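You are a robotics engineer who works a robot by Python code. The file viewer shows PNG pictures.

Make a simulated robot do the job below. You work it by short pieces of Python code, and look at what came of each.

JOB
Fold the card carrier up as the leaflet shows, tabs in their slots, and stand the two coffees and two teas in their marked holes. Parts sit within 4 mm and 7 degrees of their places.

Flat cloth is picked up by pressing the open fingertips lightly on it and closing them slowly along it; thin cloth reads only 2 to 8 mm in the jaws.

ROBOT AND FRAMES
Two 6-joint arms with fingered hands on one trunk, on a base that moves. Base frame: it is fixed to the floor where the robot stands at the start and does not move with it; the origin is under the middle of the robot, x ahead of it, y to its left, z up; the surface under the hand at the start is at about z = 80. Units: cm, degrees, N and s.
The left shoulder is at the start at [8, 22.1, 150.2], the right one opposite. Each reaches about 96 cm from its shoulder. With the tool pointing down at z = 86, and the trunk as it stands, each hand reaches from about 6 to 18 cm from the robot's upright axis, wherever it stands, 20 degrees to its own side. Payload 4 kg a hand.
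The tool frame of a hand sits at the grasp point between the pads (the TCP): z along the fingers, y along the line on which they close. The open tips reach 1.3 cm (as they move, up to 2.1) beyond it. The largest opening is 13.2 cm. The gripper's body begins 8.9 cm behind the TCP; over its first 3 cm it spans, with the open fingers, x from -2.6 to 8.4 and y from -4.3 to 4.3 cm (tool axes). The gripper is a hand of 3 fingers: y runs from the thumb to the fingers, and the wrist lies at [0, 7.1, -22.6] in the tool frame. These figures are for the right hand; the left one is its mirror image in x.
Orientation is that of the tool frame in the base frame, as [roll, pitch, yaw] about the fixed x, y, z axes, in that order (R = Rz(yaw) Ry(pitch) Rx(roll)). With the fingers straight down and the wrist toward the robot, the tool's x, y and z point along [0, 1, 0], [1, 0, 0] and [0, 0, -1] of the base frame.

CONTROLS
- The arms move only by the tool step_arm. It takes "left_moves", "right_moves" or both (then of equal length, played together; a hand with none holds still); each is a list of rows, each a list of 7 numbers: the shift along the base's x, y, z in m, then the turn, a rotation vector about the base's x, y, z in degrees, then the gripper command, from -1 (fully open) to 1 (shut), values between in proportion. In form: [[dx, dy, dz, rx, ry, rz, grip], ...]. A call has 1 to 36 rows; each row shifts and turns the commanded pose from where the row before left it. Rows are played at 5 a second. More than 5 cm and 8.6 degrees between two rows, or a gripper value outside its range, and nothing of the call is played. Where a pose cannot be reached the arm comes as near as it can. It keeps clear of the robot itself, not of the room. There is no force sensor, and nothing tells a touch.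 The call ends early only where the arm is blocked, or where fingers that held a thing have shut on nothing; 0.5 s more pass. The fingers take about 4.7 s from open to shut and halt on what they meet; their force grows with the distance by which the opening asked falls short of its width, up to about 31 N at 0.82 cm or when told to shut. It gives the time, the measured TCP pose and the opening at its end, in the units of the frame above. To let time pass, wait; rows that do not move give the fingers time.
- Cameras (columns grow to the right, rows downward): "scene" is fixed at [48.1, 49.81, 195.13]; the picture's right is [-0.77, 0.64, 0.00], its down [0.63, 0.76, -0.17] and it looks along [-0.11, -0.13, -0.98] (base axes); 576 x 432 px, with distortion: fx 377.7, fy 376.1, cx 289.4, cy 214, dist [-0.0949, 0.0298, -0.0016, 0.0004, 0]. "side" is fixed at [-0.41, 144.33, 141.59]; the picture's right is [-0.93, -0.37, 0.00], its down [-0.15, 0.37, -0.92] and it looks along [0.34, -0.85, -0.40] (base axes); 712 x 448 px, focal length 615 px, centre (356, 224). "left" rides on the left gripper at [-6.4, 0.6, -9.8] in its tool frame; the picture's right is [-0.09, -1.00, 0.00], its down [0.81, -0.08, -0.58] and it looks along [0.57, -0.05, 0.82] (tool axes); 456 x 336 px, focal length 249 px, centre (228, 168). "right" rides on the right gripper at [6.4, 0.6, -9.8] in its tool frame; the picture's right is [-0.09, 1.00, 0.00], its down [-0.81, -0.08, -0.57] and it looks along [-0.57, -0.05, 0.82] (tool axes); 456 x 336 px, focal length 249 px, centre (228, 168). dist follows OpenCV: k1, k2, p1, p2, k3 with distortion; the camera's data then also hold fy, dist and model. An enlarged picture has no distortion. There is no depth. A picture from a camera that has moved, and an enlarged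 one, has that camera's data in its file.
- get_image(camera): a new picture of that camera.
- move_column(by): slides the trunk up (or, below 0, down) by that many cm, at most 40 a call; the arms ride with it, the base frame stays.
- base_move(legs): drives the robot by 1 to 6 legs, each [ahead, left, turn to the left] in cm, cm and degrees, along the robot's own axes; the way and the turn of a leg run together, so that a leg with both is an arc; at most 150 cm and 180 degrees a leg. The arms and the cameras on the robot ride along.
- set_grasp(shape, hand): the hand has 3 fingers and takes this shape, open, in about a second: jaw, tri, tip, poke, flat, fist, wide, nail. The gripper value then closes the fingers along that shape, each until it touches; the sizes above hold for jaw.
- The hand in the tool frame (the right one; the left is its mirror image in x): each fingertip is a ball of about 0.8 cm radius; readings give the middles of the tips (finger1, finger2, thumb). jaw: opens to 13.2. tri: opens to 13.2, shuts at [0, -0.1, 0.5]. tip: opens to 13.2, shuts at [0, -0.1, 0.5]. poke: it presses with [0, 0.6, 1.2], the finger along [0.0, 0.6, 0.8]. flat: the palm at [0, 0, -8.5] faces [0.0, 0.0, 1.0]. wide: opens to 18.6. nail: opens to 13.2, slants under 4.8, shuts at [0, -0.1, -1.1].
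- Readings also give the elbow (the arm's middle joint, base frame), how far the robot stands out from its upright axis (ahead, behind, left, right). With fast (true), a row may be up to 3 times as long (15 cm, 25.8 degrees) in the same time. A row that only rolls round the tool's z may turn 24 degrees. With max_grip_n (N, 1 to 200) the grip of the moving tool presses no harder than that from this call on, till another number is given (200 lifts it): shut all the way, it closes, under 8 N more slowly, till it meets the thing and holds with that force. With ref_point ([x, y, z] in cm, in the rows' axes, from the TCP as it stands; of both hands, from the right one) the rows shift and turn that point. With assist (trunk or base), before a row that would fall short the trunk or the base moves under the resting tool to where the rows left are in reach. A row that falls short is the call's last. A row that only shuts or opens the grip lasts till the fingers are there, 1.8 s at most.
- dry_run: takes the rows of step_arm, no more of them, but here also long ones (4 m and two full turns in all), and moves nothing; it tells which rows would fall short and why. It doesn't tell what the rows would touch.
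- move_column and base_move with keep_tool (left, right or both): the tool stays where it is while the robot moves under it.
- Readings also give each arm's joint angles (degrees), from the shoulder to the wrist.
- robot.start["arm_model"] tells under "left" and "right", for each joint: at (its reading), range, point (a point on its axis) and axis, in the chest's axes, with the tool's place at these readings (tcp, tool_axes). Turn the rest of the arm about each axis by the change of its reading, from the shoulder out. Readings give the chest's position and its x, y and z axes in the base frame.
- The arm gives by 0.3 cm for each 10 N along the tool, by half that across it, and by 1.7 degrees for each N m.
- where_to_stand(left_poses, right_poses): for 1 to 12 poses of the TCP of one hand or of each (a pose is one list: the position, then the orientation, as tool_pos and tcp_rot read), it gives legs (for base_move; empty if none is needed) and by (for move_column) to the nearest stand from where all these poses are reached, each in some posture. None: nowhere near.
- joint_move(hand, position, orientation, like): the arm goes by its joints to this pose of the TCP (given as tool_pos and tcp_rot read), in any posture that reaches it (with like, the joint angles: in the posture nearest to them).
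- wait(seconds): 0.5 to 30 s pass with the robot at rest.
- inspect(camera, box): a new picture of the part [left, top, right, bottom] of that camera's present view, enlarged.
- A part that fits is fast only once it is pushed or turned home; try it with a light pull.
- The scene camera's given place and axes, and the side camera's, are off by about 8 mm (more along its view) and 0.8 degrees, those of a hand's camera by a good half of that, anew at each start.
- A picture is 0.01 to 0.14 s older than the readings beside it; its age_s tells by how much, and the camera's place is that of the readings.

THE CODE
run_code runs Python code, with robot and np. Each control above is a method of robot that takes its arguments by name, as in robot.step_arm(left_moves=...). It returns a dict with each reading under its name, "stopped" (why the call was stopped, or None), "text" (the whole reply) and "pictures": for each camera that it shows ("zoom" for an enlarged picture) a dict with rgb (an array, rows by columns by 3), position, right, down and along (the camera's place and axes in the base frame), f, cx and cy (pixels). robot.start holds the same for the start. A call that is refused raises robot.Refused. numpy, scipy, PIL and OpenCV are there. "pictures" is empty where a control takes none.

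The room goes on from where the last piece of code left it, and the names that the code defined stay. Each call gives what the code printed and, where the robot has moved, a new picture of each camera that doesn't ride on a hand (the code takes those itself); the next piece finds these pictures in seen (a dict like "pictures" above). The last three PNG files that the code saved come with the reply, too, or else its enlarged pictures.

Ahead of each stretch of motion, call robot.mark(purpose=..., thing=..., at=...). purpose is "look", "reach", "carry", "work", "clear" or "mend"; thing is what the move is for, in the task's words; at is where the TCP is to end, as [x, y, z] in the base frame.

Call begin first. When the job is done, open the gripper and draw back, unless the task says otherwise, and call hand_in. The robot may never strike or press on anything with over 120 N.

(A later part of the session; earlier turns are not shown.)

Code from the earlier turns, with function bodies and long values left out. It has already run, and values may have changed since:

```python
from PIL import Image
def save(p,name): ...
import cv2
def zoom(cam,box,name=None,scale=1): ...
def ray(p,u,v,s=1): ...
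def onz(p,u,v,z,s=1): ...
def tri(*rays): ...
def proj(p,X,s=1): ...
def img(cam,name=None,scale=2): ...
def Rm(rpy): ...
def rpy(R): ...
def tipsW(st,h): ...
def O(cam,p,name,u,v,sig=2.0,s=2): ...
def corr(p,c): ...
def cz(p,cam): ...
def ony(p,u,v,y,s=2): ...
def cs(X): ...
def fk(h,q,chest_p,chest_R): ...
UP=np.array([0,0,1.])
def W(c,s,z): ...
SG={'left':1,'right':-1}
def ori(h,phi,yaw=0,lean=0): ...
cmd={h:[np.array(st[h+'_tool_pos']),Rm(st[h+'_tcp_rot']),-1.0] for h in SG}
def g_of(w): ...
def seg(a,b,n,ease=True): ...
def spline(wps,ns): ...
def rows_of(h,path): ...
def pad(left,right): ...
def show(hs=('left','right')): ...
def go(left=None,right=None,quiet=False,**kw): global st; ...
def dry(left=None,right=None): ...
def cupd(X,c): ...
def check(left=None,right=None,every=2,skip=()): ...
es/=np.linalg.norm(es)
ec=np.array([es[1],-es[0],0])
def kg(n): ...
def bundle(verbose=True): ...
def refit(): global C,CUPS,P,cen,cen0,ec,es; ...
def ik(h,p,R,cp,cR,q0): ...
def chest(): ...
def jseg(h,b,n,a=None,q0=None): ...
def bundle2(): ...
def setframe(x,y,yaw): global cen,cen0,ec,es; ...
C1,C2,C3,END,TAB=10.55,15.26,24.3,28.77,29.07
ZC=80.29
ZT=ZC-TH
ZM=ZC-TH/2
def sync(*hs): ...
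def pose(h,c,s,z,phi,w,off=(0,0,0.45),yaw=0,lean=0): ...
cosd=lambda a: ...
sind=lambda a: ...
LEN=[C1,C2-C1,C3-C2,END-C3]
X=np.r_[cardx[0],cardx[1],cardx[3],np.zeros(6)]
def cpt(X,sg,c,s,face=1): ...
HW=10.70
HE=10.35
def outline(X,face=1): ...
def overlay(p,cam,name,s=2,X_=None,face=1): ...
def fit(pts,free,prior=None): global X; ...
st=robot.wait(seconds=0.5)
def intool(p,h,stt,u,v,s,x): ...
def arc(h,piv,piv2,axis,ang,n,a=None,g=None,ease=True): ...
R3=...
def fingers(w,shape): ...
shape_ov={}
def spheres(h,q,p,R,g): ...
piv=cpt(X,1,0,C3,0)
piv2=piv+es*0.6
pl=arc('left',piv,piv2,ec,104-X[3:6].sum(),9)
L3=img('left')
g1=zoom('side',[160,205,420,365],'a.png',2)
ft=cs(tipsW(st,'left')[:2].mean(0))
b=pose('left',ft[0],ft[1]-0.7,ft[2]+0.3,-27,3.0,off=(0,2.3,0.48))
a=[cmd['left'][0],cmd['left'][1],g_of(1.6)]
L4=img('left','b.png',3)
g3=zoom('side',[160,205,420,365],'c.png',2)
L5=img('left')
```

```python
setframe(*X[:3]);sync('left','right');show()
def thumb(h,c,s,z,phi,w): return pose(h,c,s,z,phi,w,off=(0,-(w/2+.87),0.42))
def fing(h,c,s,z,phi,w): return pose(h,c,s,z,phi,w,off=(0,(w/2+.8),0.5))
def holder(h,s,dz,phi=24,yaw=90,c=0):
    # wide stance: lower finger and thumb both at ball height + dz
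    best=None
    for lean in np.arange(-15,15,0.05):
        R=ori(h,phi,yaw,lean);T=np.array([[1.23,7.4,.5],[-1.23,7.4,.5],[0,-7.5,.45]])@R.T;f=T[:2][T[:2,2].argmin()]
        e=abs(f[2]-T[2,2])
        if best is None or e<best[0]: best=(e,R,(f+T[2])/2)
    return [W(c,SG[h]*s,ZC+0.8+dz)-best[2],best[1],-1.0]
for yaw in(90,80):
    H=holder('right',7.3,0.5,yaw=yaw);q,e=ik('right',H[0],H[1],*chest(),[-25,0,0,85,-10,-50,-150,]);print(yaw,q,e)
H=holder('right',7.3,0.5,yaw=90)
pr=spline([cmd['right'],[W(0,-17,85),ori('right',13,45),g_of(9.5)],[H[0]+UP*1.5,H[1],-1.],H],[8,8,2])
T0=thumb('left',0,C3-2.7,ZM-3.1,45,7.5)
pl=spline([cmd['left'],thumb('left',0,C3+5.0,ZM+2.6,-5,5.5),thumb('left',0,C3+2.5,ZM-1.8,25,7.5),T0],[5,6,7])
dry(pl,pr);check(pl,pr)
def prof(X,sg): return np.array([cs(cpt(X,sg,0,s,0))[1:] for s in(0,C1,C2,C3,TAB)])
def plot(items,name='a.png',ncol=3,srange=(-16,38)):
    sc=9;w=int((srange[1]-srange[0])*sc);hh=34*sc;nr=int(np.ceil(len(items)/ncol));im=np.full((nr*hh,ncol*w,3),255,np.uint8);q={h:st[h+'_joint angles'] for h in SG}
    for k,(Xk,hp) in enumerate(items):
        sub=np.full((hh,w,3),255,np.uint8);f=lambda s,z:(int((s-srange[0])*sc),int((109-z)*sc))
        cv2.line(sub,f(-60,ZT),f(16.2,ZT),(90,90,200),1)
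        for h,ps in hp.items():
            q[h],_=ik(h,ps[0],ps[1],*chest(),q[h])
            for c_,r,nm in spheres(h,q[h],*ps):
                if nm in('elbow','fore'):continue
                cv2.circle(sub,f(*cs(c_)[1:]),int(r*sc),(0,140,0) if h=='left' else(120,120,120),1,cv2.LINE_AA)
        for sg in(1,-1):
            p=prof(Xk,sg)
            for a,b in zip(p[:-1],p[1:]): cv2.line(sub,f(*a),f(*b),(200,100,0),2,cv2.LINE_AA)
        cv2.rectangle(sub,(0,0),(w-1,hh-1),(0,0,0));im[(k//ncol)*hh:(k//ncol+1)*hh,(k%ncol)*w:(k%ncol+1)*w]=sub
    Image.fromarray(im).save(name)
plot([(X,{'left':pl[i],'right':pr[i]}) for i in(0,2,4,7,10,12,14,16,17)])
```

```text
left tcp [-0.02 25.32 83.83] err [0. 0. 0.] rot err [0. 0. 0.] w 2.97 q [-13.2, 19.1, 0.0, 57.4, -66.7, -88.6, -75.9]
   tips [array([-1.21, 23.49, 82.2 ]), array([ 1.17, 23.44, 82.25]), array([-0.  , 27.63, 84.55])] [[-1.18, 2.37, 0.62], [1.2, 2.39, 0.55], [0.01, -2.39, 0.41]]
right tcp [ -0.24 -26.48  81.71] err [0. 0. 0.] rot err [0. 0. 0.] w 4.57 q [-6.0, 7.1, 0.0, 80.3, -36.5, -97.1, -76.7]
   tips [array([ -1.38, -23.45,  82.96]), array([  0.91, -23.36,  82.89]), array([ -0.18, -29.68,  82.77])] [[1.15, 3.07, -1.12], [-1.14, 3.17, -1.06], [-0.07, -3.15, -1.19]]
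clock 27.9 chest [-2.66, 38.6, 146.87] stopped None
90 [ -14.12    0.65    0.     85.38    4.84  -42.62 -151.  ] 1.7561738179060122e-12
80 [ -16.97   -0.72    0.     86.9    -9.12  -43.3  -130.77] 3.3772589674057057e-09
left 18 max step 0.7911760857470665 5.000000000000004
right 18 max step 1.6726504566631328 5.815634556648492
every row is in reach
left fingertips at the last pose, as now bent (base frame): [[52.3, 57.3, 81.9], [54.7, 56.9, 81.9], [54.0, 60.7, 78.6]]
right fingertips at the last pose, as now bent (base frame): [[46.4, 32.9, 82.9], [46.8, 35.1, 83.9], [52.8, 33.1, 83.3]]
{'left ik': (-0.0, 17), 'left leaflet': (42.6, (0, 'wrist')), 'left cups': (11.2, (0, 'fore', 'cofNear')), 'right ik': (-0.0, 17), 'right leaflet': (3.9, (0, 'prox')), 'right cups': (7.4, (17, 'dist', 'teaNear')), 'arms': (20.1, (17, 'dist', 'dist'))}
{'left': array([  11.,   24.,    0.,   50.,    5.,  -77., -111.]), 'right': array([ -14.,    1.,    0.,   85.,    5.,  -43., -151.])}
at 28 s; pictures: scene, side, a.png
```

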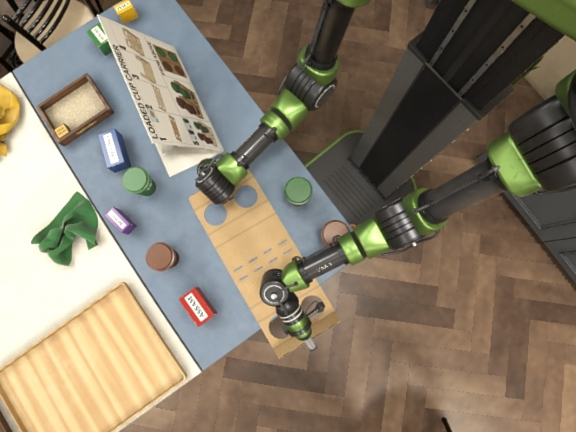

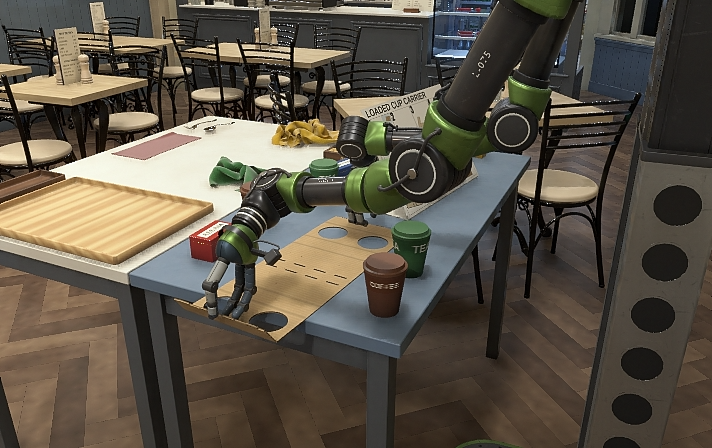

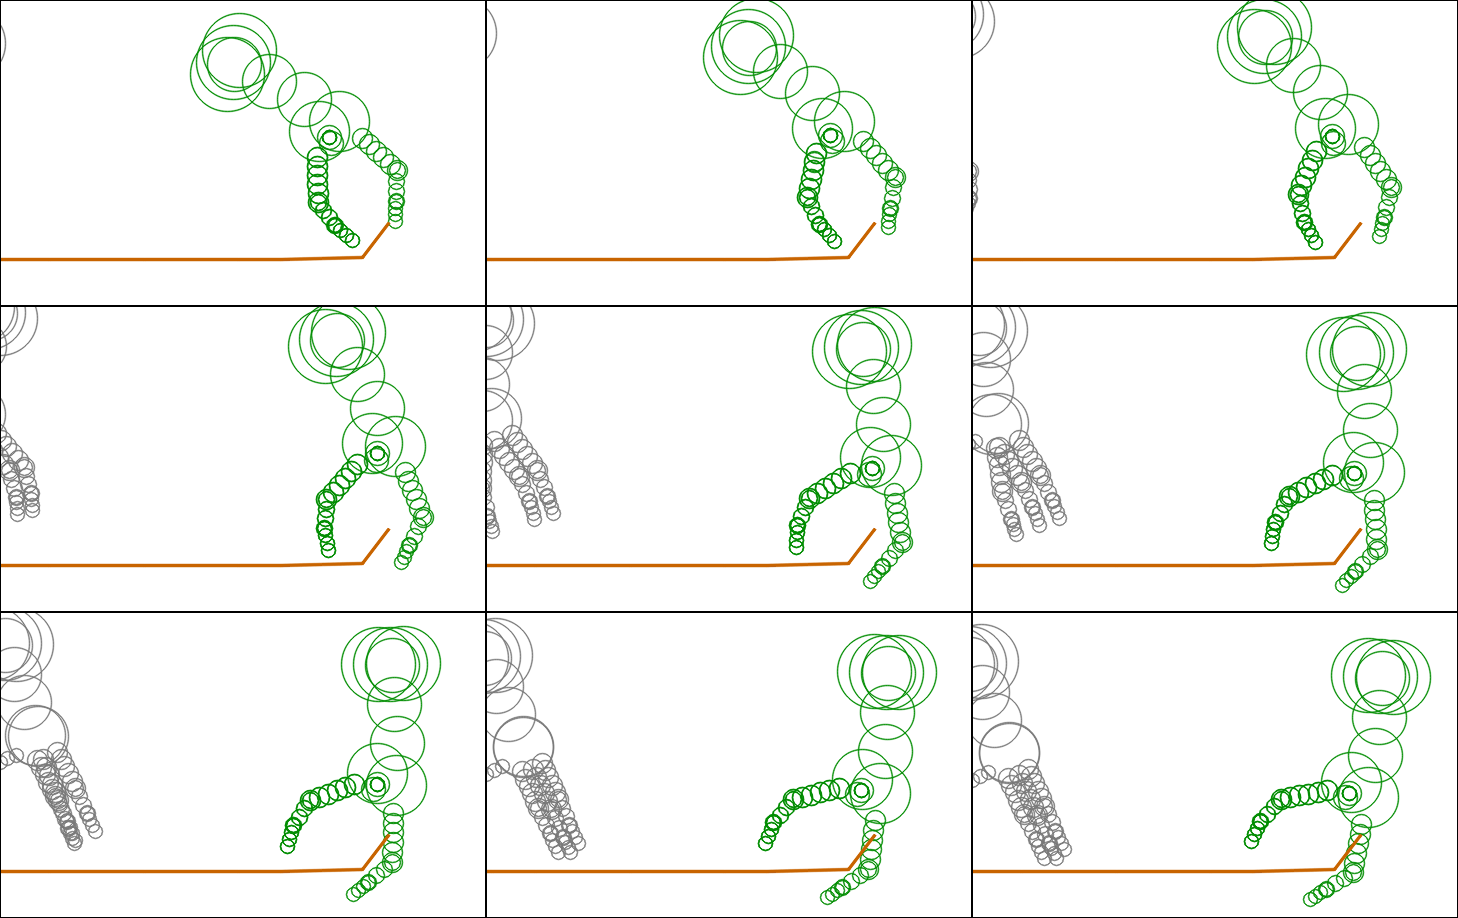

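```python
def dirv(a): return np.array([cosd(a),sind(a)])
def nout(a): return np.array([sind(a),-cosd(a)])
def wing(t):
    p1=np.array([C1,ZM]);p2=p1+LEN[1]*dirv(t[0]);p3=p2+LEN[2]*dirv(t[0]+t[1]);return p1,p2,p3,p3+(TAB-C3)*dirv(sum(t))
def ball(t,panel,d,r=0.87):
    a=sum(t[:panel]);return wing(t)[panel-1]+d*dirv(a)+r*nout(a)
def Xw(t,sg=1):
    Y=X.copy();Y[(3 if sg>0 else 6):(6 if sg>0 else 9)]=t;return Y
T0=thumb('left',0,C3-2.3,ZM-2.2,58,7.5)
pl=spline([cmd['left'],thumb('left',0,C3+5.0,ZM+2.6,-5,5.5),thumb('left',0,C3+2.3,ZM-1.8,30,7.5),T0],[5,6,7])
dry(pl,pr);check(pl,pr)
def lift_path(h,d0=6.6,phi0=58,phi1=36,b0=8,b1=122,n=15,w=7.5,c=0):
    out=[];ts=[]
    for i in range(1,n+1):
        t=i/n;u=0.35*t+0.65*(3*t*t-2*t**3);b=b0+(b1-b0)*u;phi=phi0+(phi1-phi0)*u
        t2=np.interp(b,[0,40,80,122],[0,15,29,38]);d=d0-0.8*np.radians(max(0,(b-17)+(phi-phi0)))
        th=(b-t2,t2,52.5);out.append(thumb(h,c,*ball(th,2,d),phi,w));ts.append(th)
    print('d end',d);return out,ts
p1,ts=lift_path('left')
plot([(X,{'left':pl[i],'right':pr[i]}) for i in(12,14,17)]+[(Xw(ts[i]),{'left':p1[i],'right':pr[-1]}) for i in(1,3,6,9,11,14)])
print(robot.dry_run(left_moves=rows_of('left',pl+p1))['text'])
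```

```text
left 18 max step 0.7252694297741269 5.8333333333333455
right 18 max step 1.6726504566631328 5.815634556648492
every row is in reach
left fingertips at the last pose, as now bent (base frame): [[52.6, 58.9, 83.9], [54.9, 58.5, 83.8], [54.2, 61.5, 79.8]]
right fingertips at the last pose, as now bent (base frame): [[46.4, 32.9, 82.9], [46.8, 35.1, 83.9], [52.8, 33.1, 83.3]]
{'left ik': (-0.0, 17), 'left leaflet': (42.6, (0, 'wrist')), 'left cups': (11.2, (0, 'fore', 'cofNear')), 'right ik': (-0.0, 17), 'right leaflet': (3.9, (0, 'prox')), 'right cups': (7.4, (17, 'dist', 'teaNear')), 'arms': (20.7, (0, 'wrist', 'wrist'))}
{'left': array([  16.,   32.,    0.,   34.,   17.,  -75., -121.]), 'right': array([ -14.,    1.,    0.,   85.,    5.,  -43., -151.])}
d end 5.441101376675765
every row is in reach
left fingertips at the last pose, as now bent (base frame): [[50.2, 44.1, 93.9], [52.6, 43.7, 93.9], [52.0, 47.9, 91.2]]
at 28 s; pictures: scene, side, a.png
```

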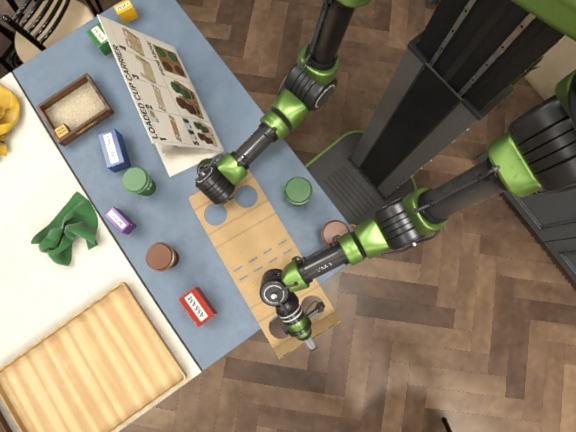

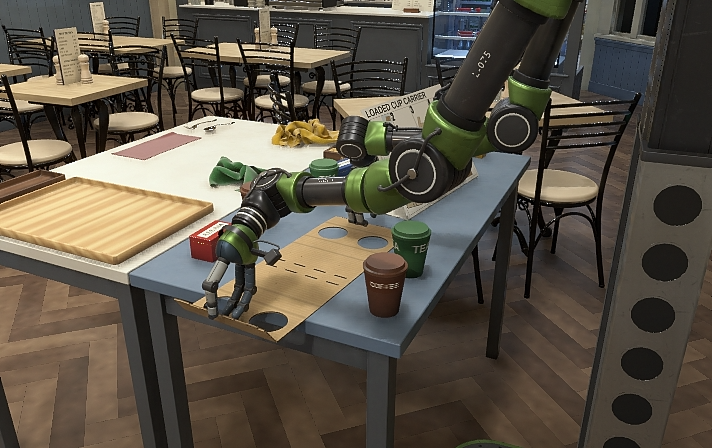

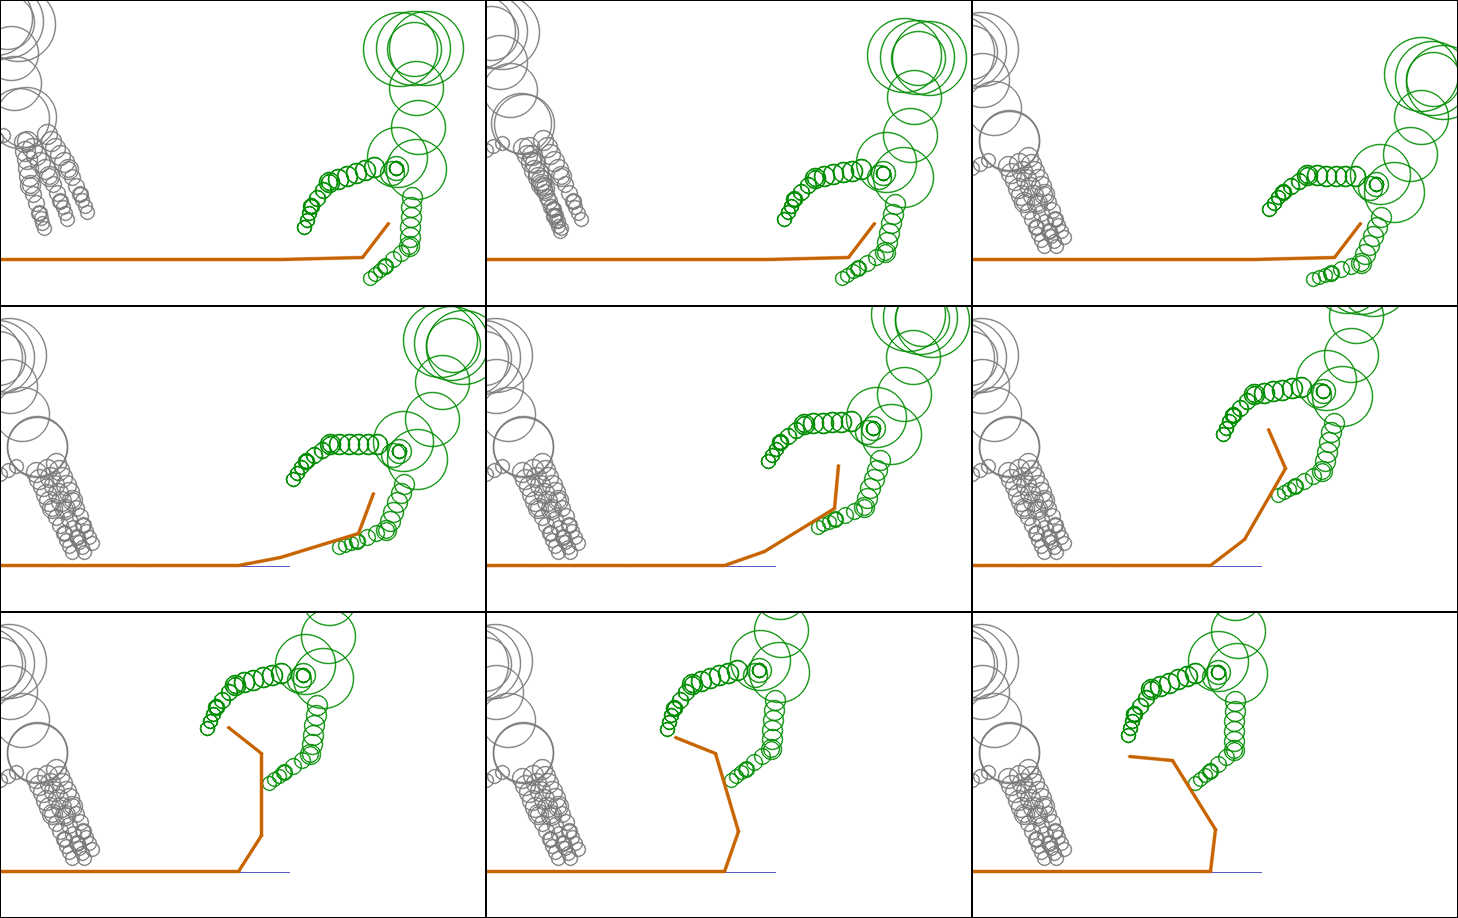

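```python
T0=thumb('left',0,C3-2.3,ZM-2.4,58,8.3)
pl=spline([cmd['left'],thumb('left',0,C3+5.0,ZM+2.6,-5,5.5),thumb('left',0,C3+2.3,ZM-1.8,30,8.3),T0],[5,6,7])
robot.mark(purpose='reach',thing='base and left deck of the card carrier',at=[float(x) for x in T0[0]])
go(pl,pr,quiet=True)
st=robot.set_grasp(shape='jaw',hand='right');show()
L4=img('left');overlay(L4,'left','a.png',3);R4=img('right');overlay(R4,'right','b.png',3);g1=zoom('side',[130,170,420,380]);overlay(g1,'side','c.png')
```

```text
left tcp [ 0.07 19.86 82.28] err [0.09 0.15 0.02] rot err [-0.17  0.23 -0.14] w 8.37 q [16.4, 32.3, 0.0, 34.7, 16.8, -75.6, -120.7]
   tips [array([-1.12, 16.78, 86.19]), array([ 1.34, 16.71, 86.11]), array([ 0.09, 22.05, 77.81])] [[-1.2, 4.94, 0.56], [1.26, 4.92, 0.65], [0.03, -4.96, 0.49]]
right tcp [-0.18 -6.79 82.24] err [-0.13  0.16 -0.04] rot err [ 0.04  0.27 -0.01] w 13.14 q [-14.5, 0.6, 0.0, 85.7, 4.5, -42.8, -150.4]
   tips [array([-7.68, -7.78, 81.57]), array([-7.61, -5.63, 82.57]), array([ 7.33, -6.49, 81.62])] [[1.19, 7.48, 0.54], [-1.18, 7.42, 0.5], [-0.04, -7.53, 0.35]]
clock 33.1 chest [-2.5, 38.5, 146.76] stopped None
at 33 s; pictures: scene, side, a.png, b.png, c.png
```

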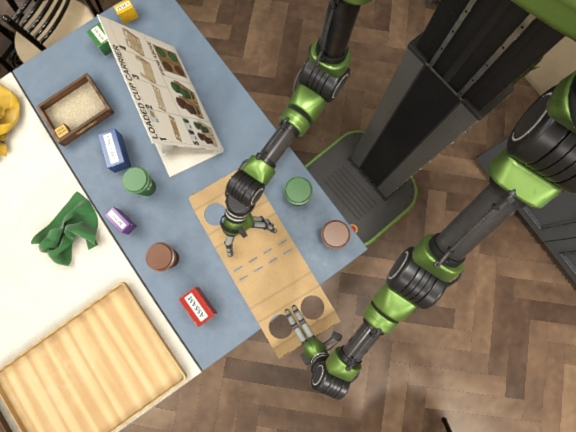

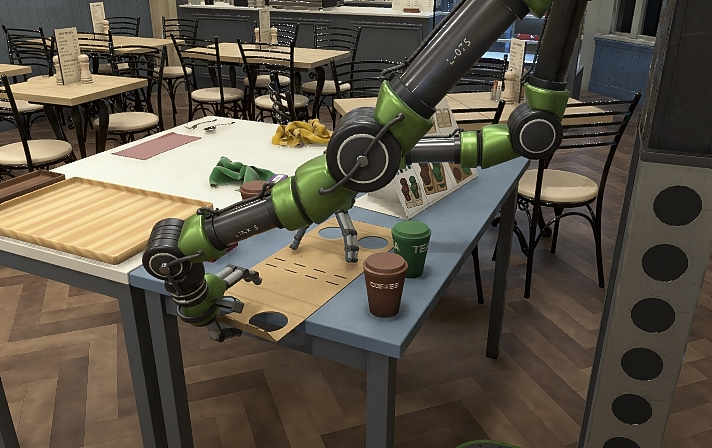

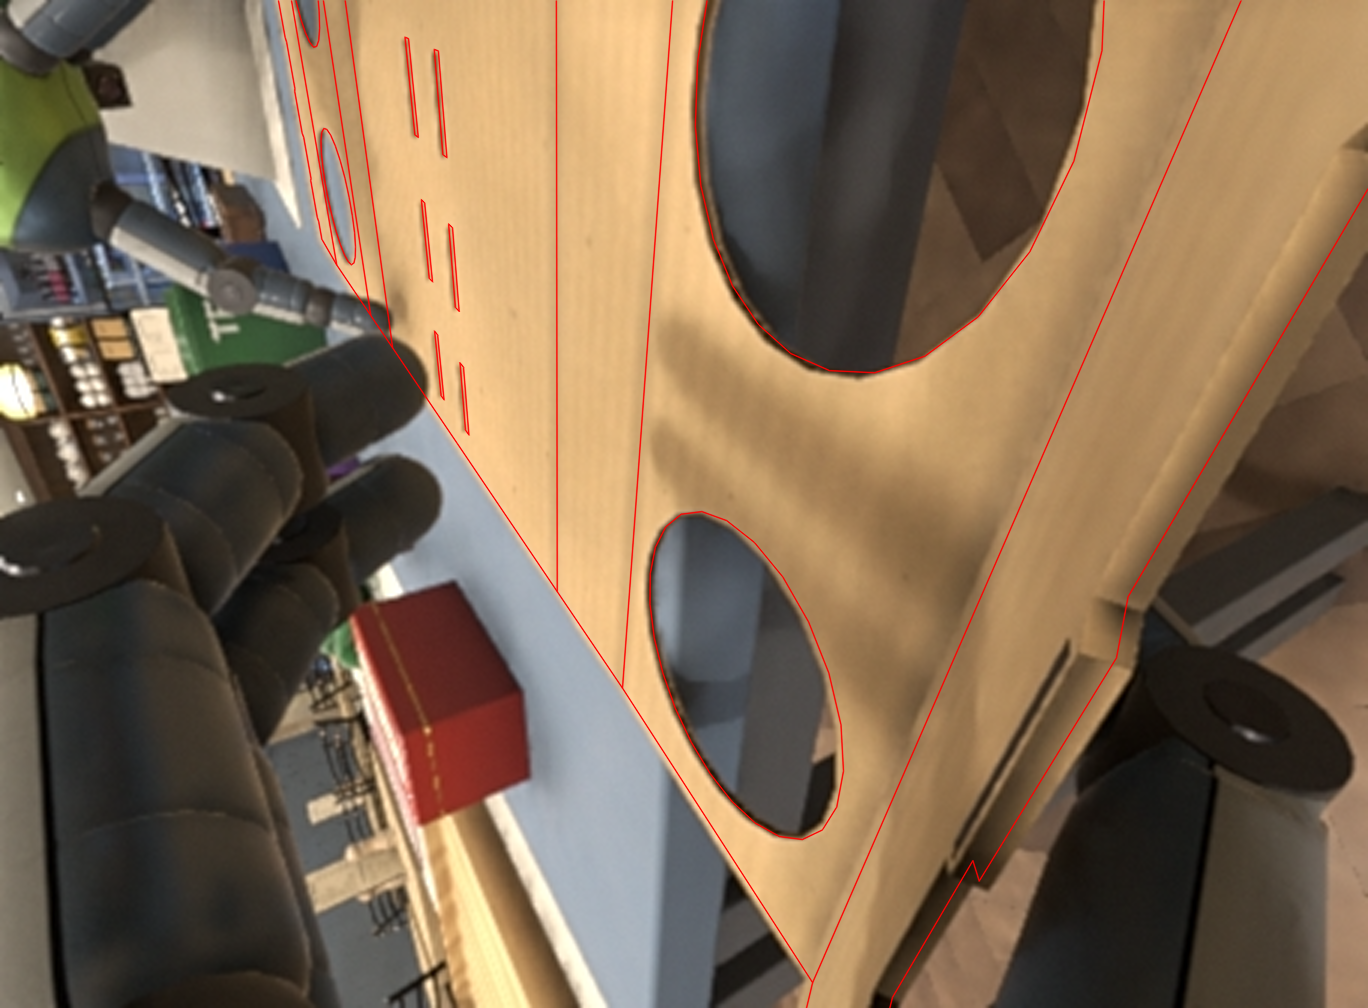

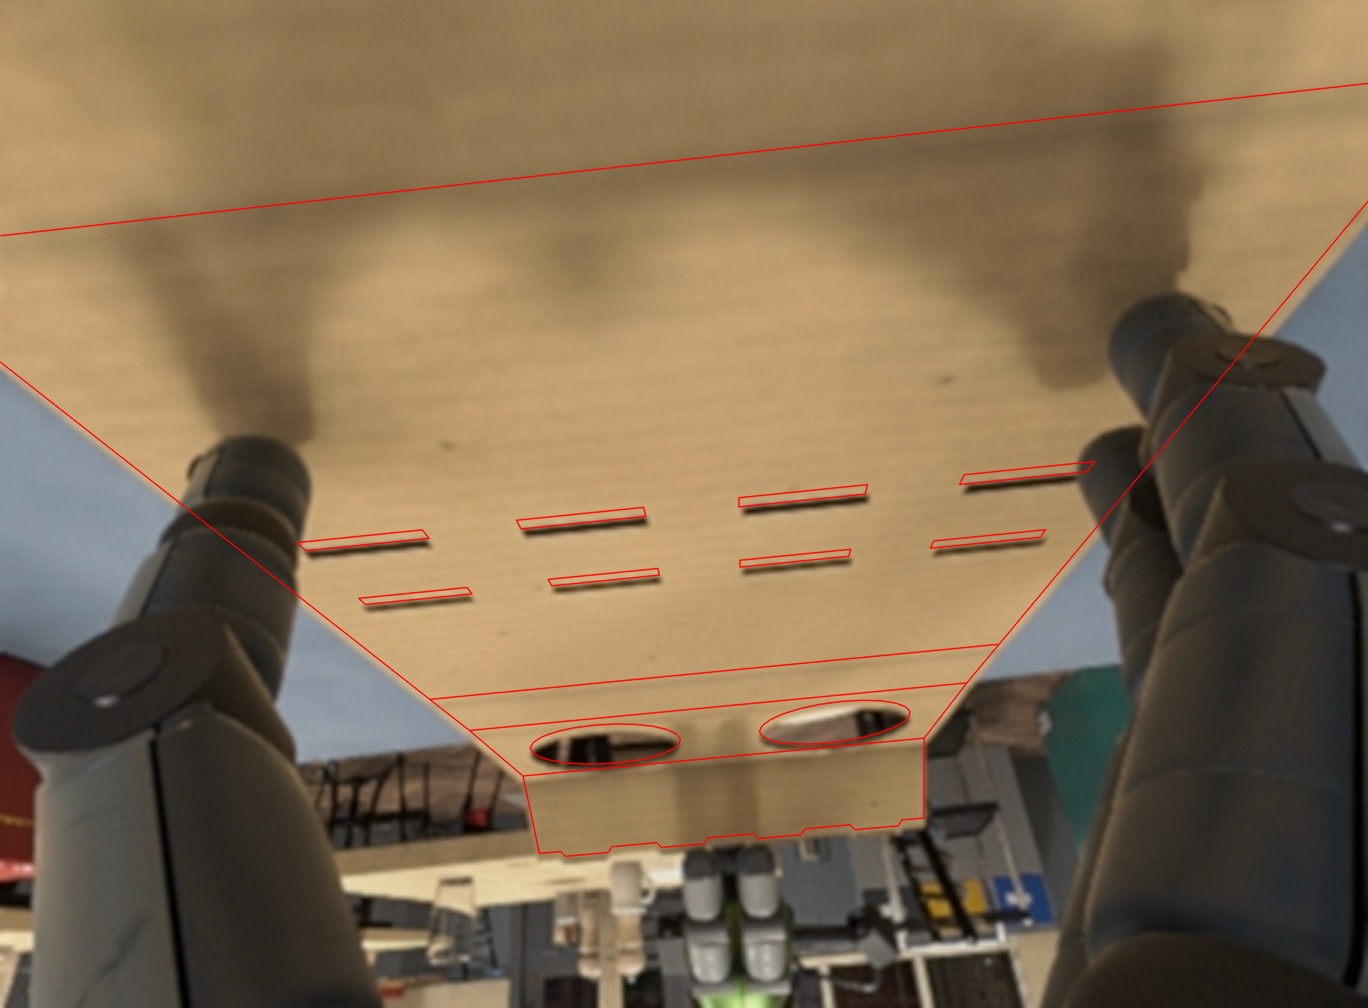

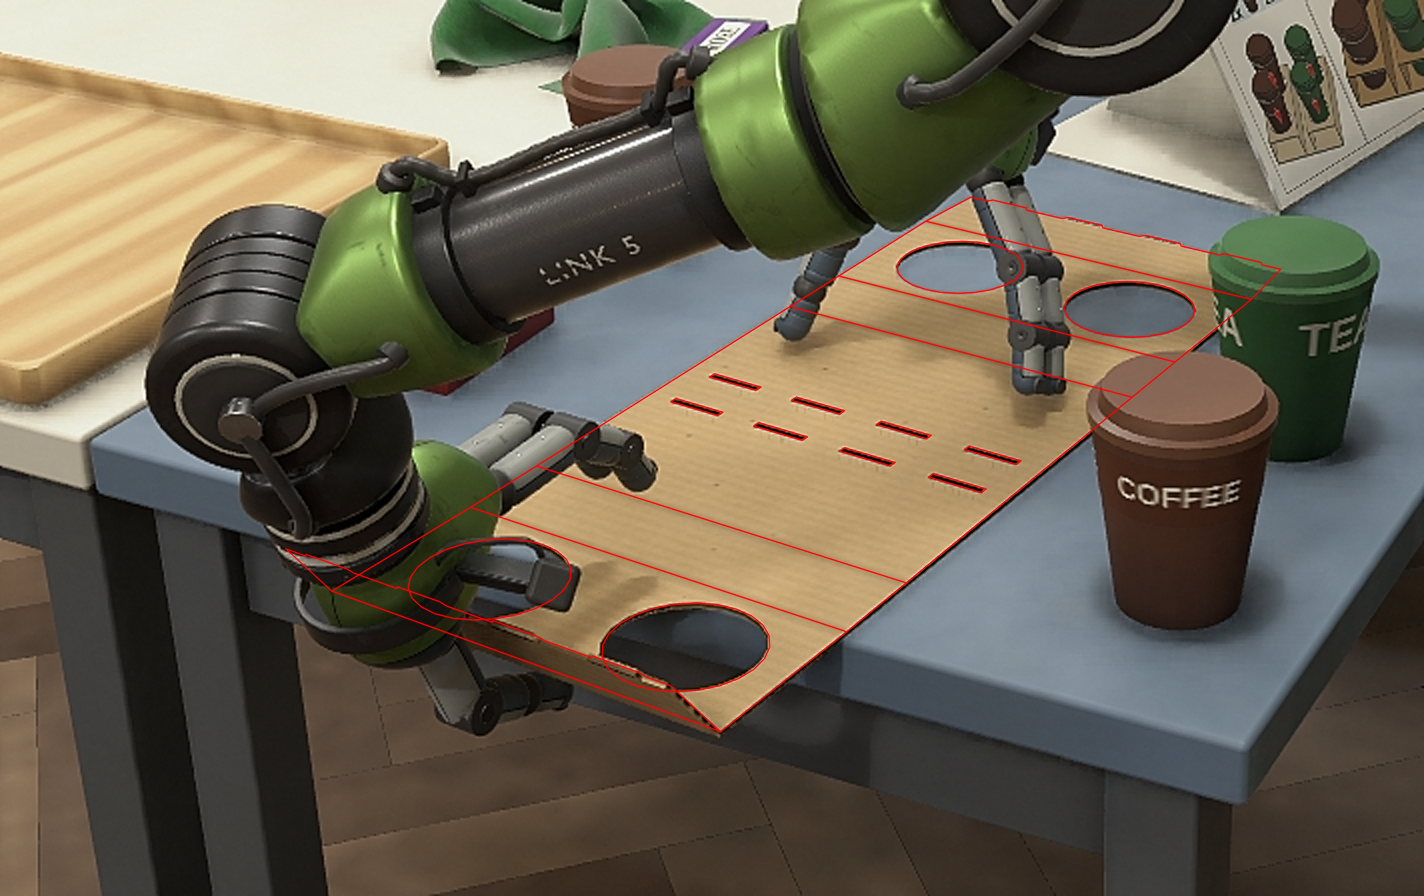

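```python
sync('left','right')
def shifted(h,d,g=None): return [cmd[h][0]+d,cmd[h][1],cmd[h][2] if g is None else g]
b=shifted('right',-UP*1.0)
robot.mark(purpose='work',thing='hold the carrier base down',at=[float(x) for x in b[0]])
go(right=seg(cmd['right'],b,4))
R4=img('right');overlay(R4,'right','b.png',3)
```

```text
right tcp [-0.08 -6.71 81.59] err [0.11 0.06 0.35] rot err [ 0.04 -0.38  0.04] w 13.14 q [-14.4, 0.9, 0.0, 84.2, 4.7, -41.3, -150.7]
   tips [array([-7.58, -7.7 , 80.87]), array([-7.52, -5.56, 81.88]), array([ 7.43, -6.41, 81.02])] [[1.19, 7.48, 0.54], [-1.18, 7.42, 0.5], [-0.04, -7.53, 0.35]]
clock 34.2 chest [-2.65, 38.67, 146.78] stopped None
at 34 s; pictures: scene, side, b.png
```

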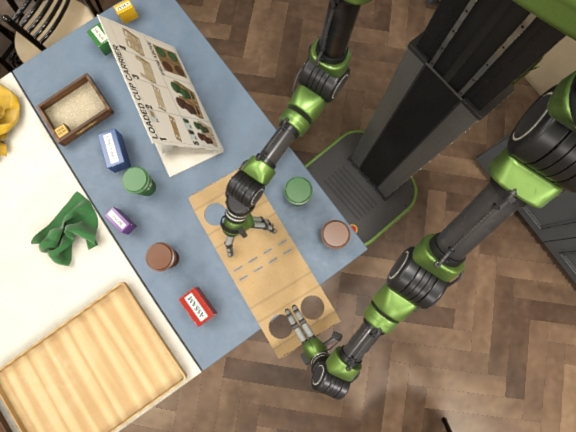

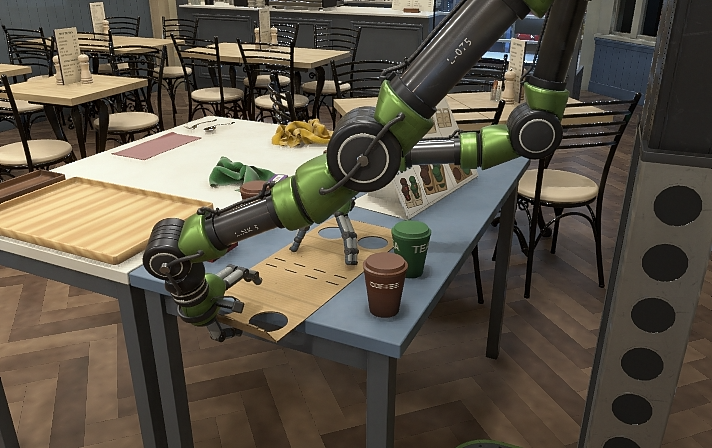

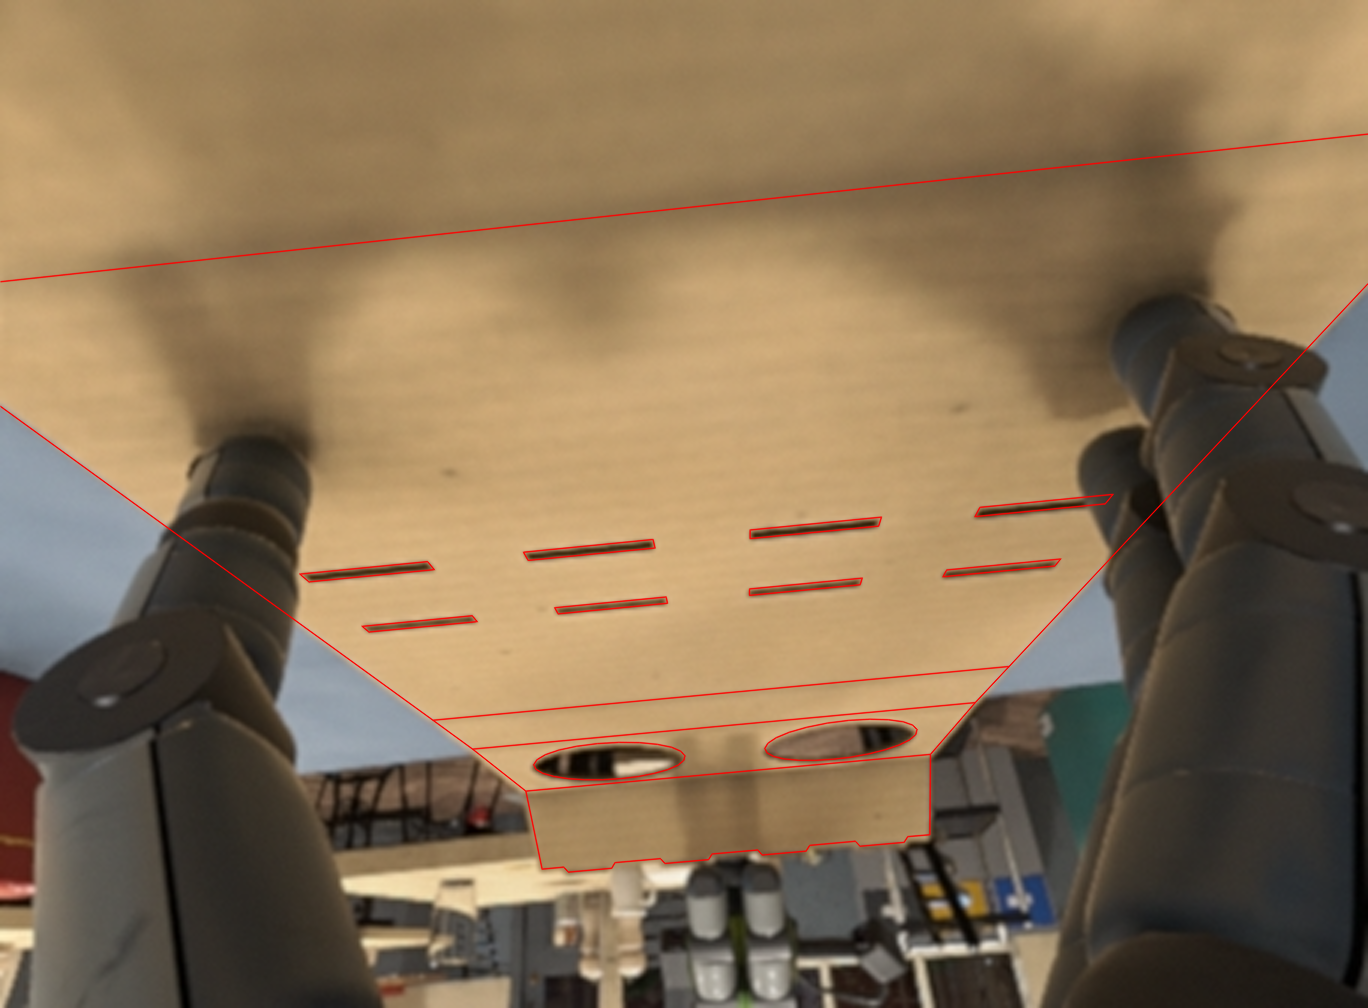

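```python
p1,ts=lift_path('left',phi0=58,phi1=44,b0=2,b1=95,n=14,w=8.3)
pl=seg(cmd['left'],p1[0],2,ease=False)+p1[1:]
robot.mark(purpose='work',thing='fold the left deck and wall up',at=[float(x) for x in pl[-1][0]])
go(pl);X=Xw(ts[-1]);print(X)
def views(side_box=[170,170,420,350],s=3):
    global L4,R4,g1
    L4=img('left');overlay(L4,'left','a.png',s);R4=img('right');overlay(R4,'right','b.png',s);g1=zoom('side',side_box);overlay(g1,'side','c.png')
views()
```

```text
d end 5.706391422978903
left tcp [-0.12  9.69 93.84] err [-0.13 -0.04 -0.08] rot err [ 0.17 -0.23  0.36] w 8.38 q [0.3, 16.4, 0.0, 85.5, 3.8, -102.2, -97.9]
   tips [array([-1.3 ,  5.73, 96.85]), array([ 1.16,  5.7 , 96.78]), array([-0.07, 13.07, 90.1 ])] [[-1.2, 4.94, 0.56], [1.26, 4.92, 0.65], [0.06, -5.03, 0.36]]
clock 37.7 chest [-2.68, 38.64, 146.76] stopped None
[50.85 40.74 -8.96 62.79 32.21 52.5   0.    0.    0.  ]
at 38 s; pictures: scene, side, a.png, b.png, c.png
```

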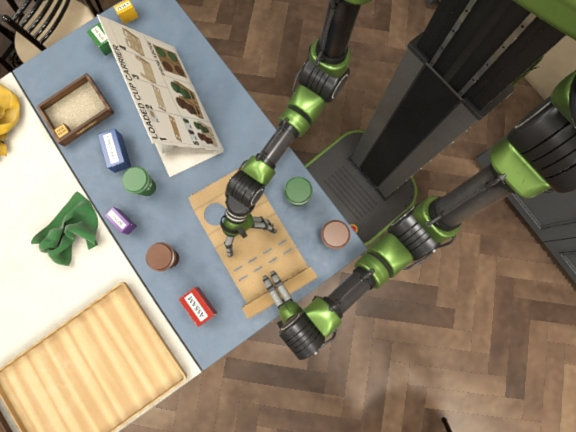

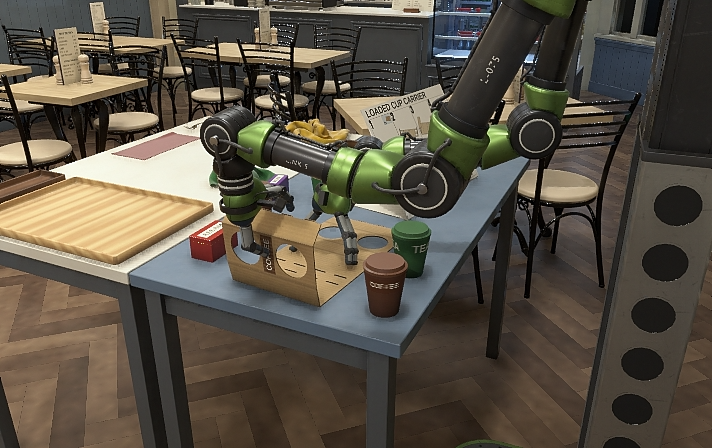

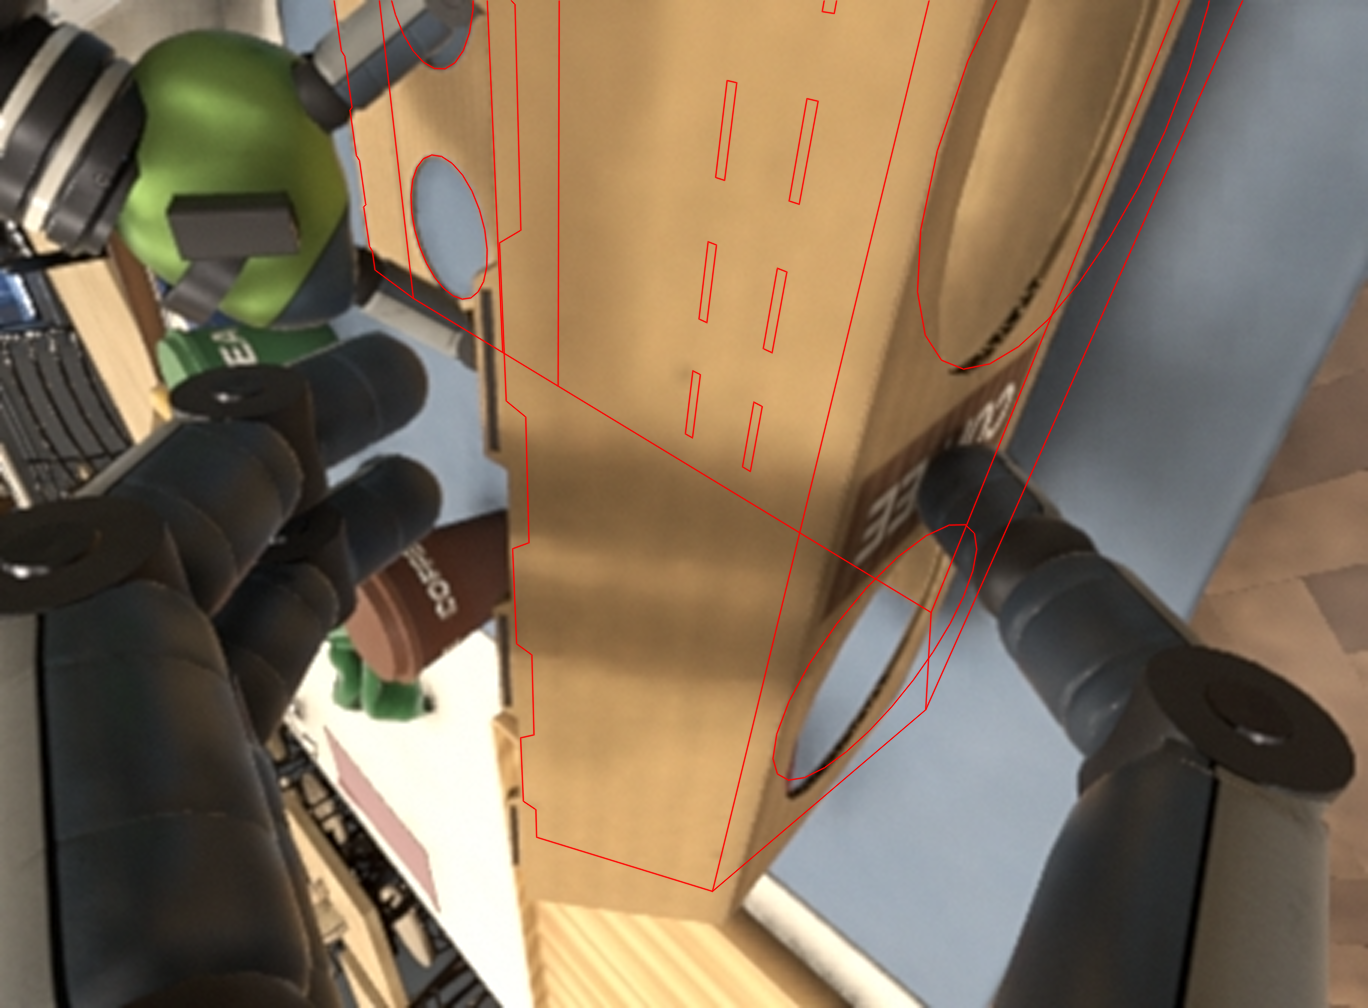

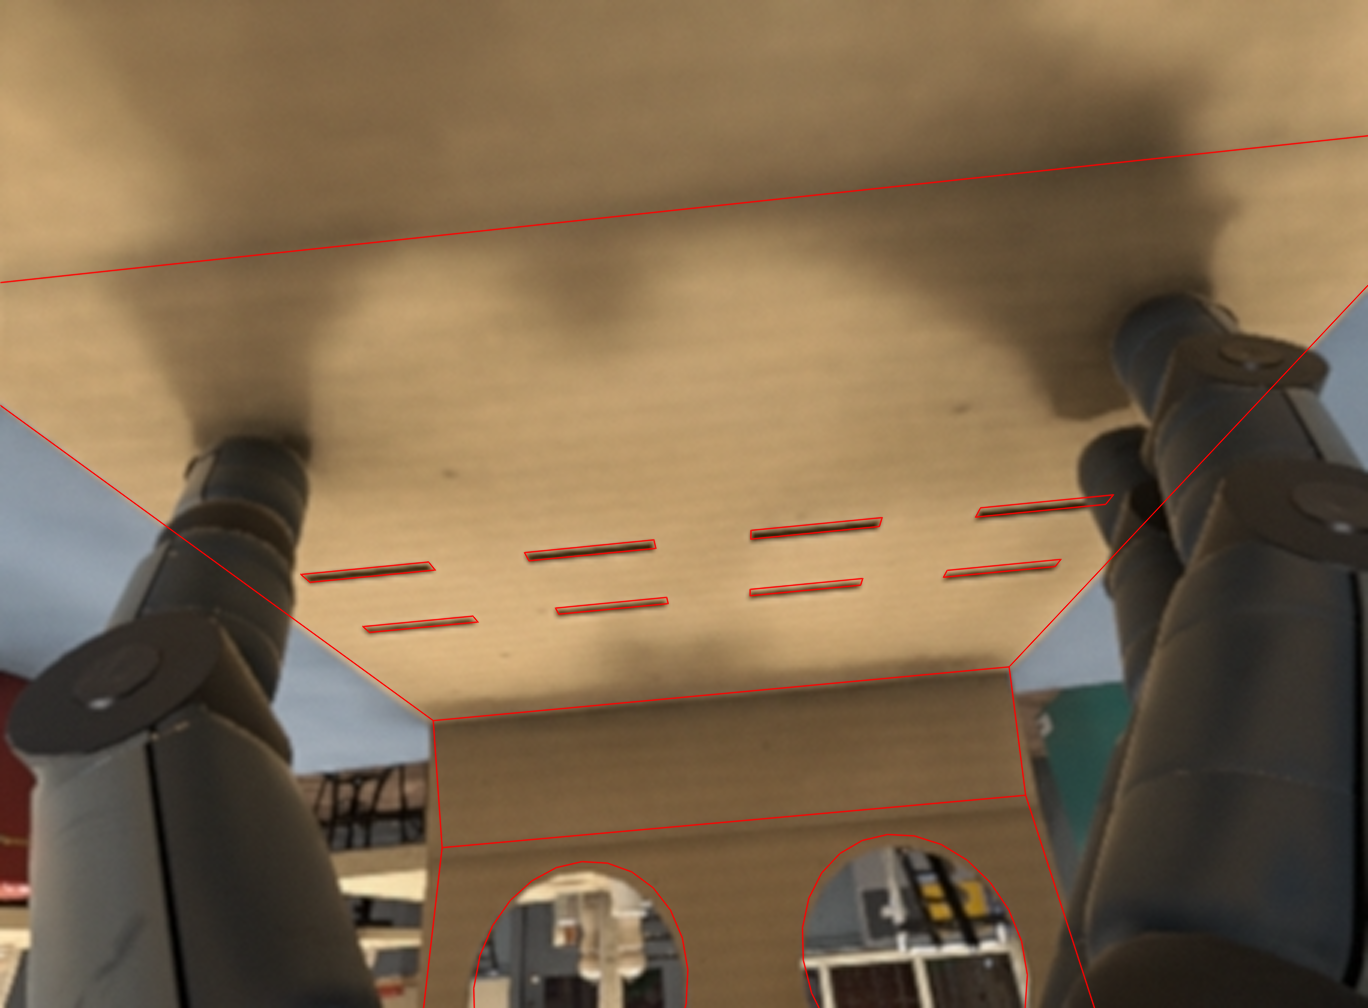

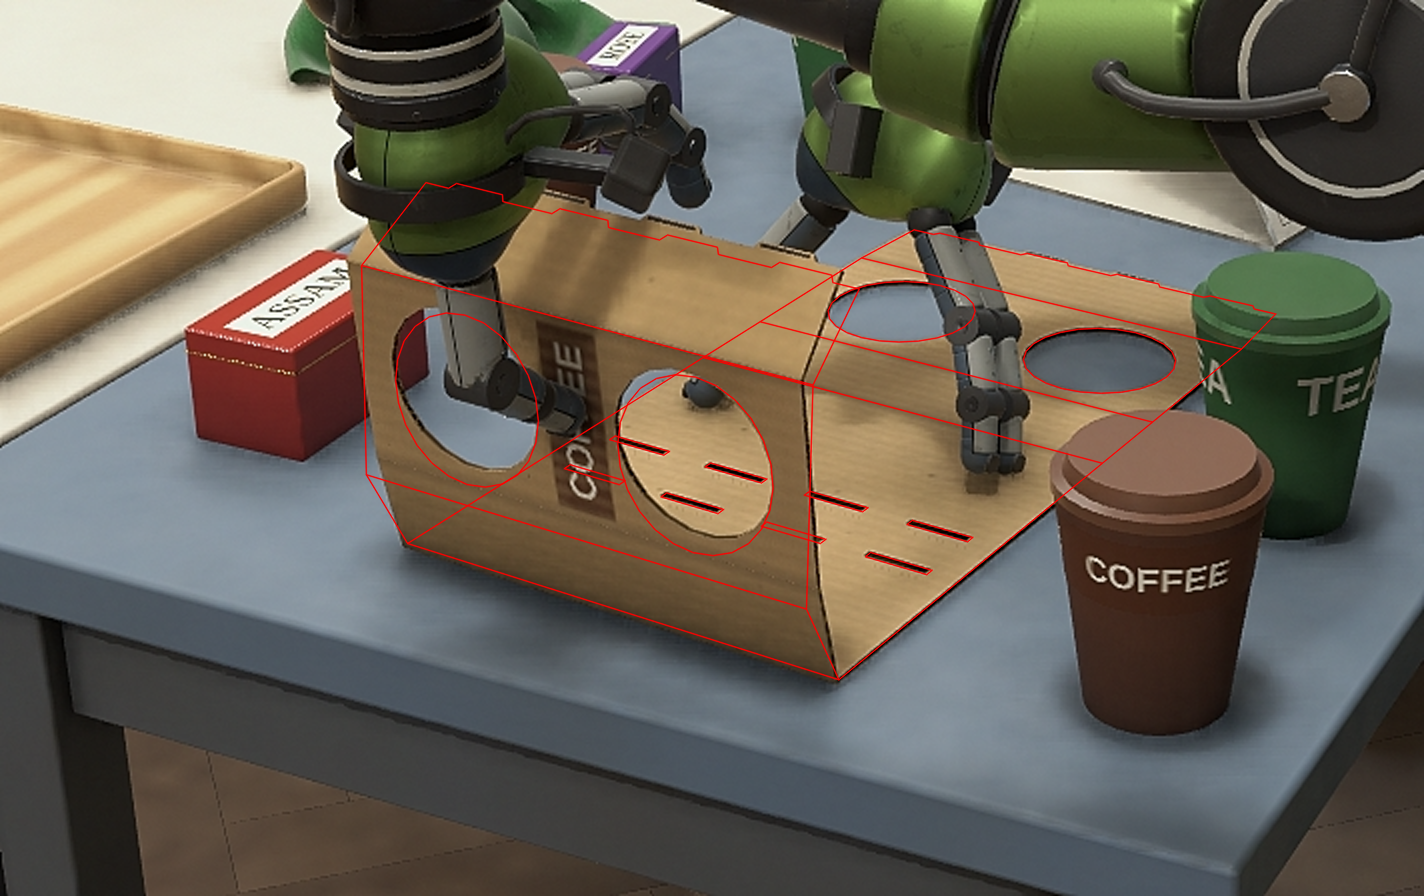

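```python
fit([(g1,'side',2,(843,271),(1,-HE,END,-1)),(g1,'side',2,(803,383),(1,-HW,C3,-1)),(g1,'side',2,(817,590),(1,-HW,C2,-1)),(g1,'side',2,(349,260),(1,HW,C3,-1)),(g1,'side',2,(377,457),(1,HW,C2,-1)),
(L4,'left',3,(531,899),(1,HE,END,-1)),(L4,'left',3,(729,923),(1,HW,C3,-1))],[3,4,5])
overlay(L4,'left','a.png',2);overlay(g1,'side','b.png')
def rel(h,t):
    out=[]
    for nm,p in zip(('f1','f2','th'),tipsW(st,h)):
        v=cs(p)[1:]*[SG[h],1];w=wing(t)
        print(nm,v,[ (round(float((v-w[k])@dirv(sum(t[:k+1]))),2),round(float((v-w[k])@nout(sum(t[:k+1]))),2)) for k in range(3)])
    print('wing',np.array(wing(t)).tolist().__repr__()[:0],np.array(wing(t)).round(2).tolist())
rel('left',X[3:6])
```

```text
X [50.85 40.74 -8.96 76.4   8.62 54.47  0.    0.    0.  ] res [0.03 0.08 0.08 0.11 0.13 0.12 0.12]
f1 [ 5.73 96.85] [(15.07, -8.61), (11.53, -6.96), (7.11, -2.01)]
f2 [ 5.7  96.78] [(14.99, -8.62), (11.46, -6.98), (7.09, -2.09)]
th [13.07 90.1 ] [(10.23, 0.12), (5.44, 0.95), (-2.86, -2.38)]
wing  [[10.55, 80.18], [11.66, 84.76], [12.44, 93.76], [8.82, 96.86]]
at 38 s; pictures: a.png, b.png
```

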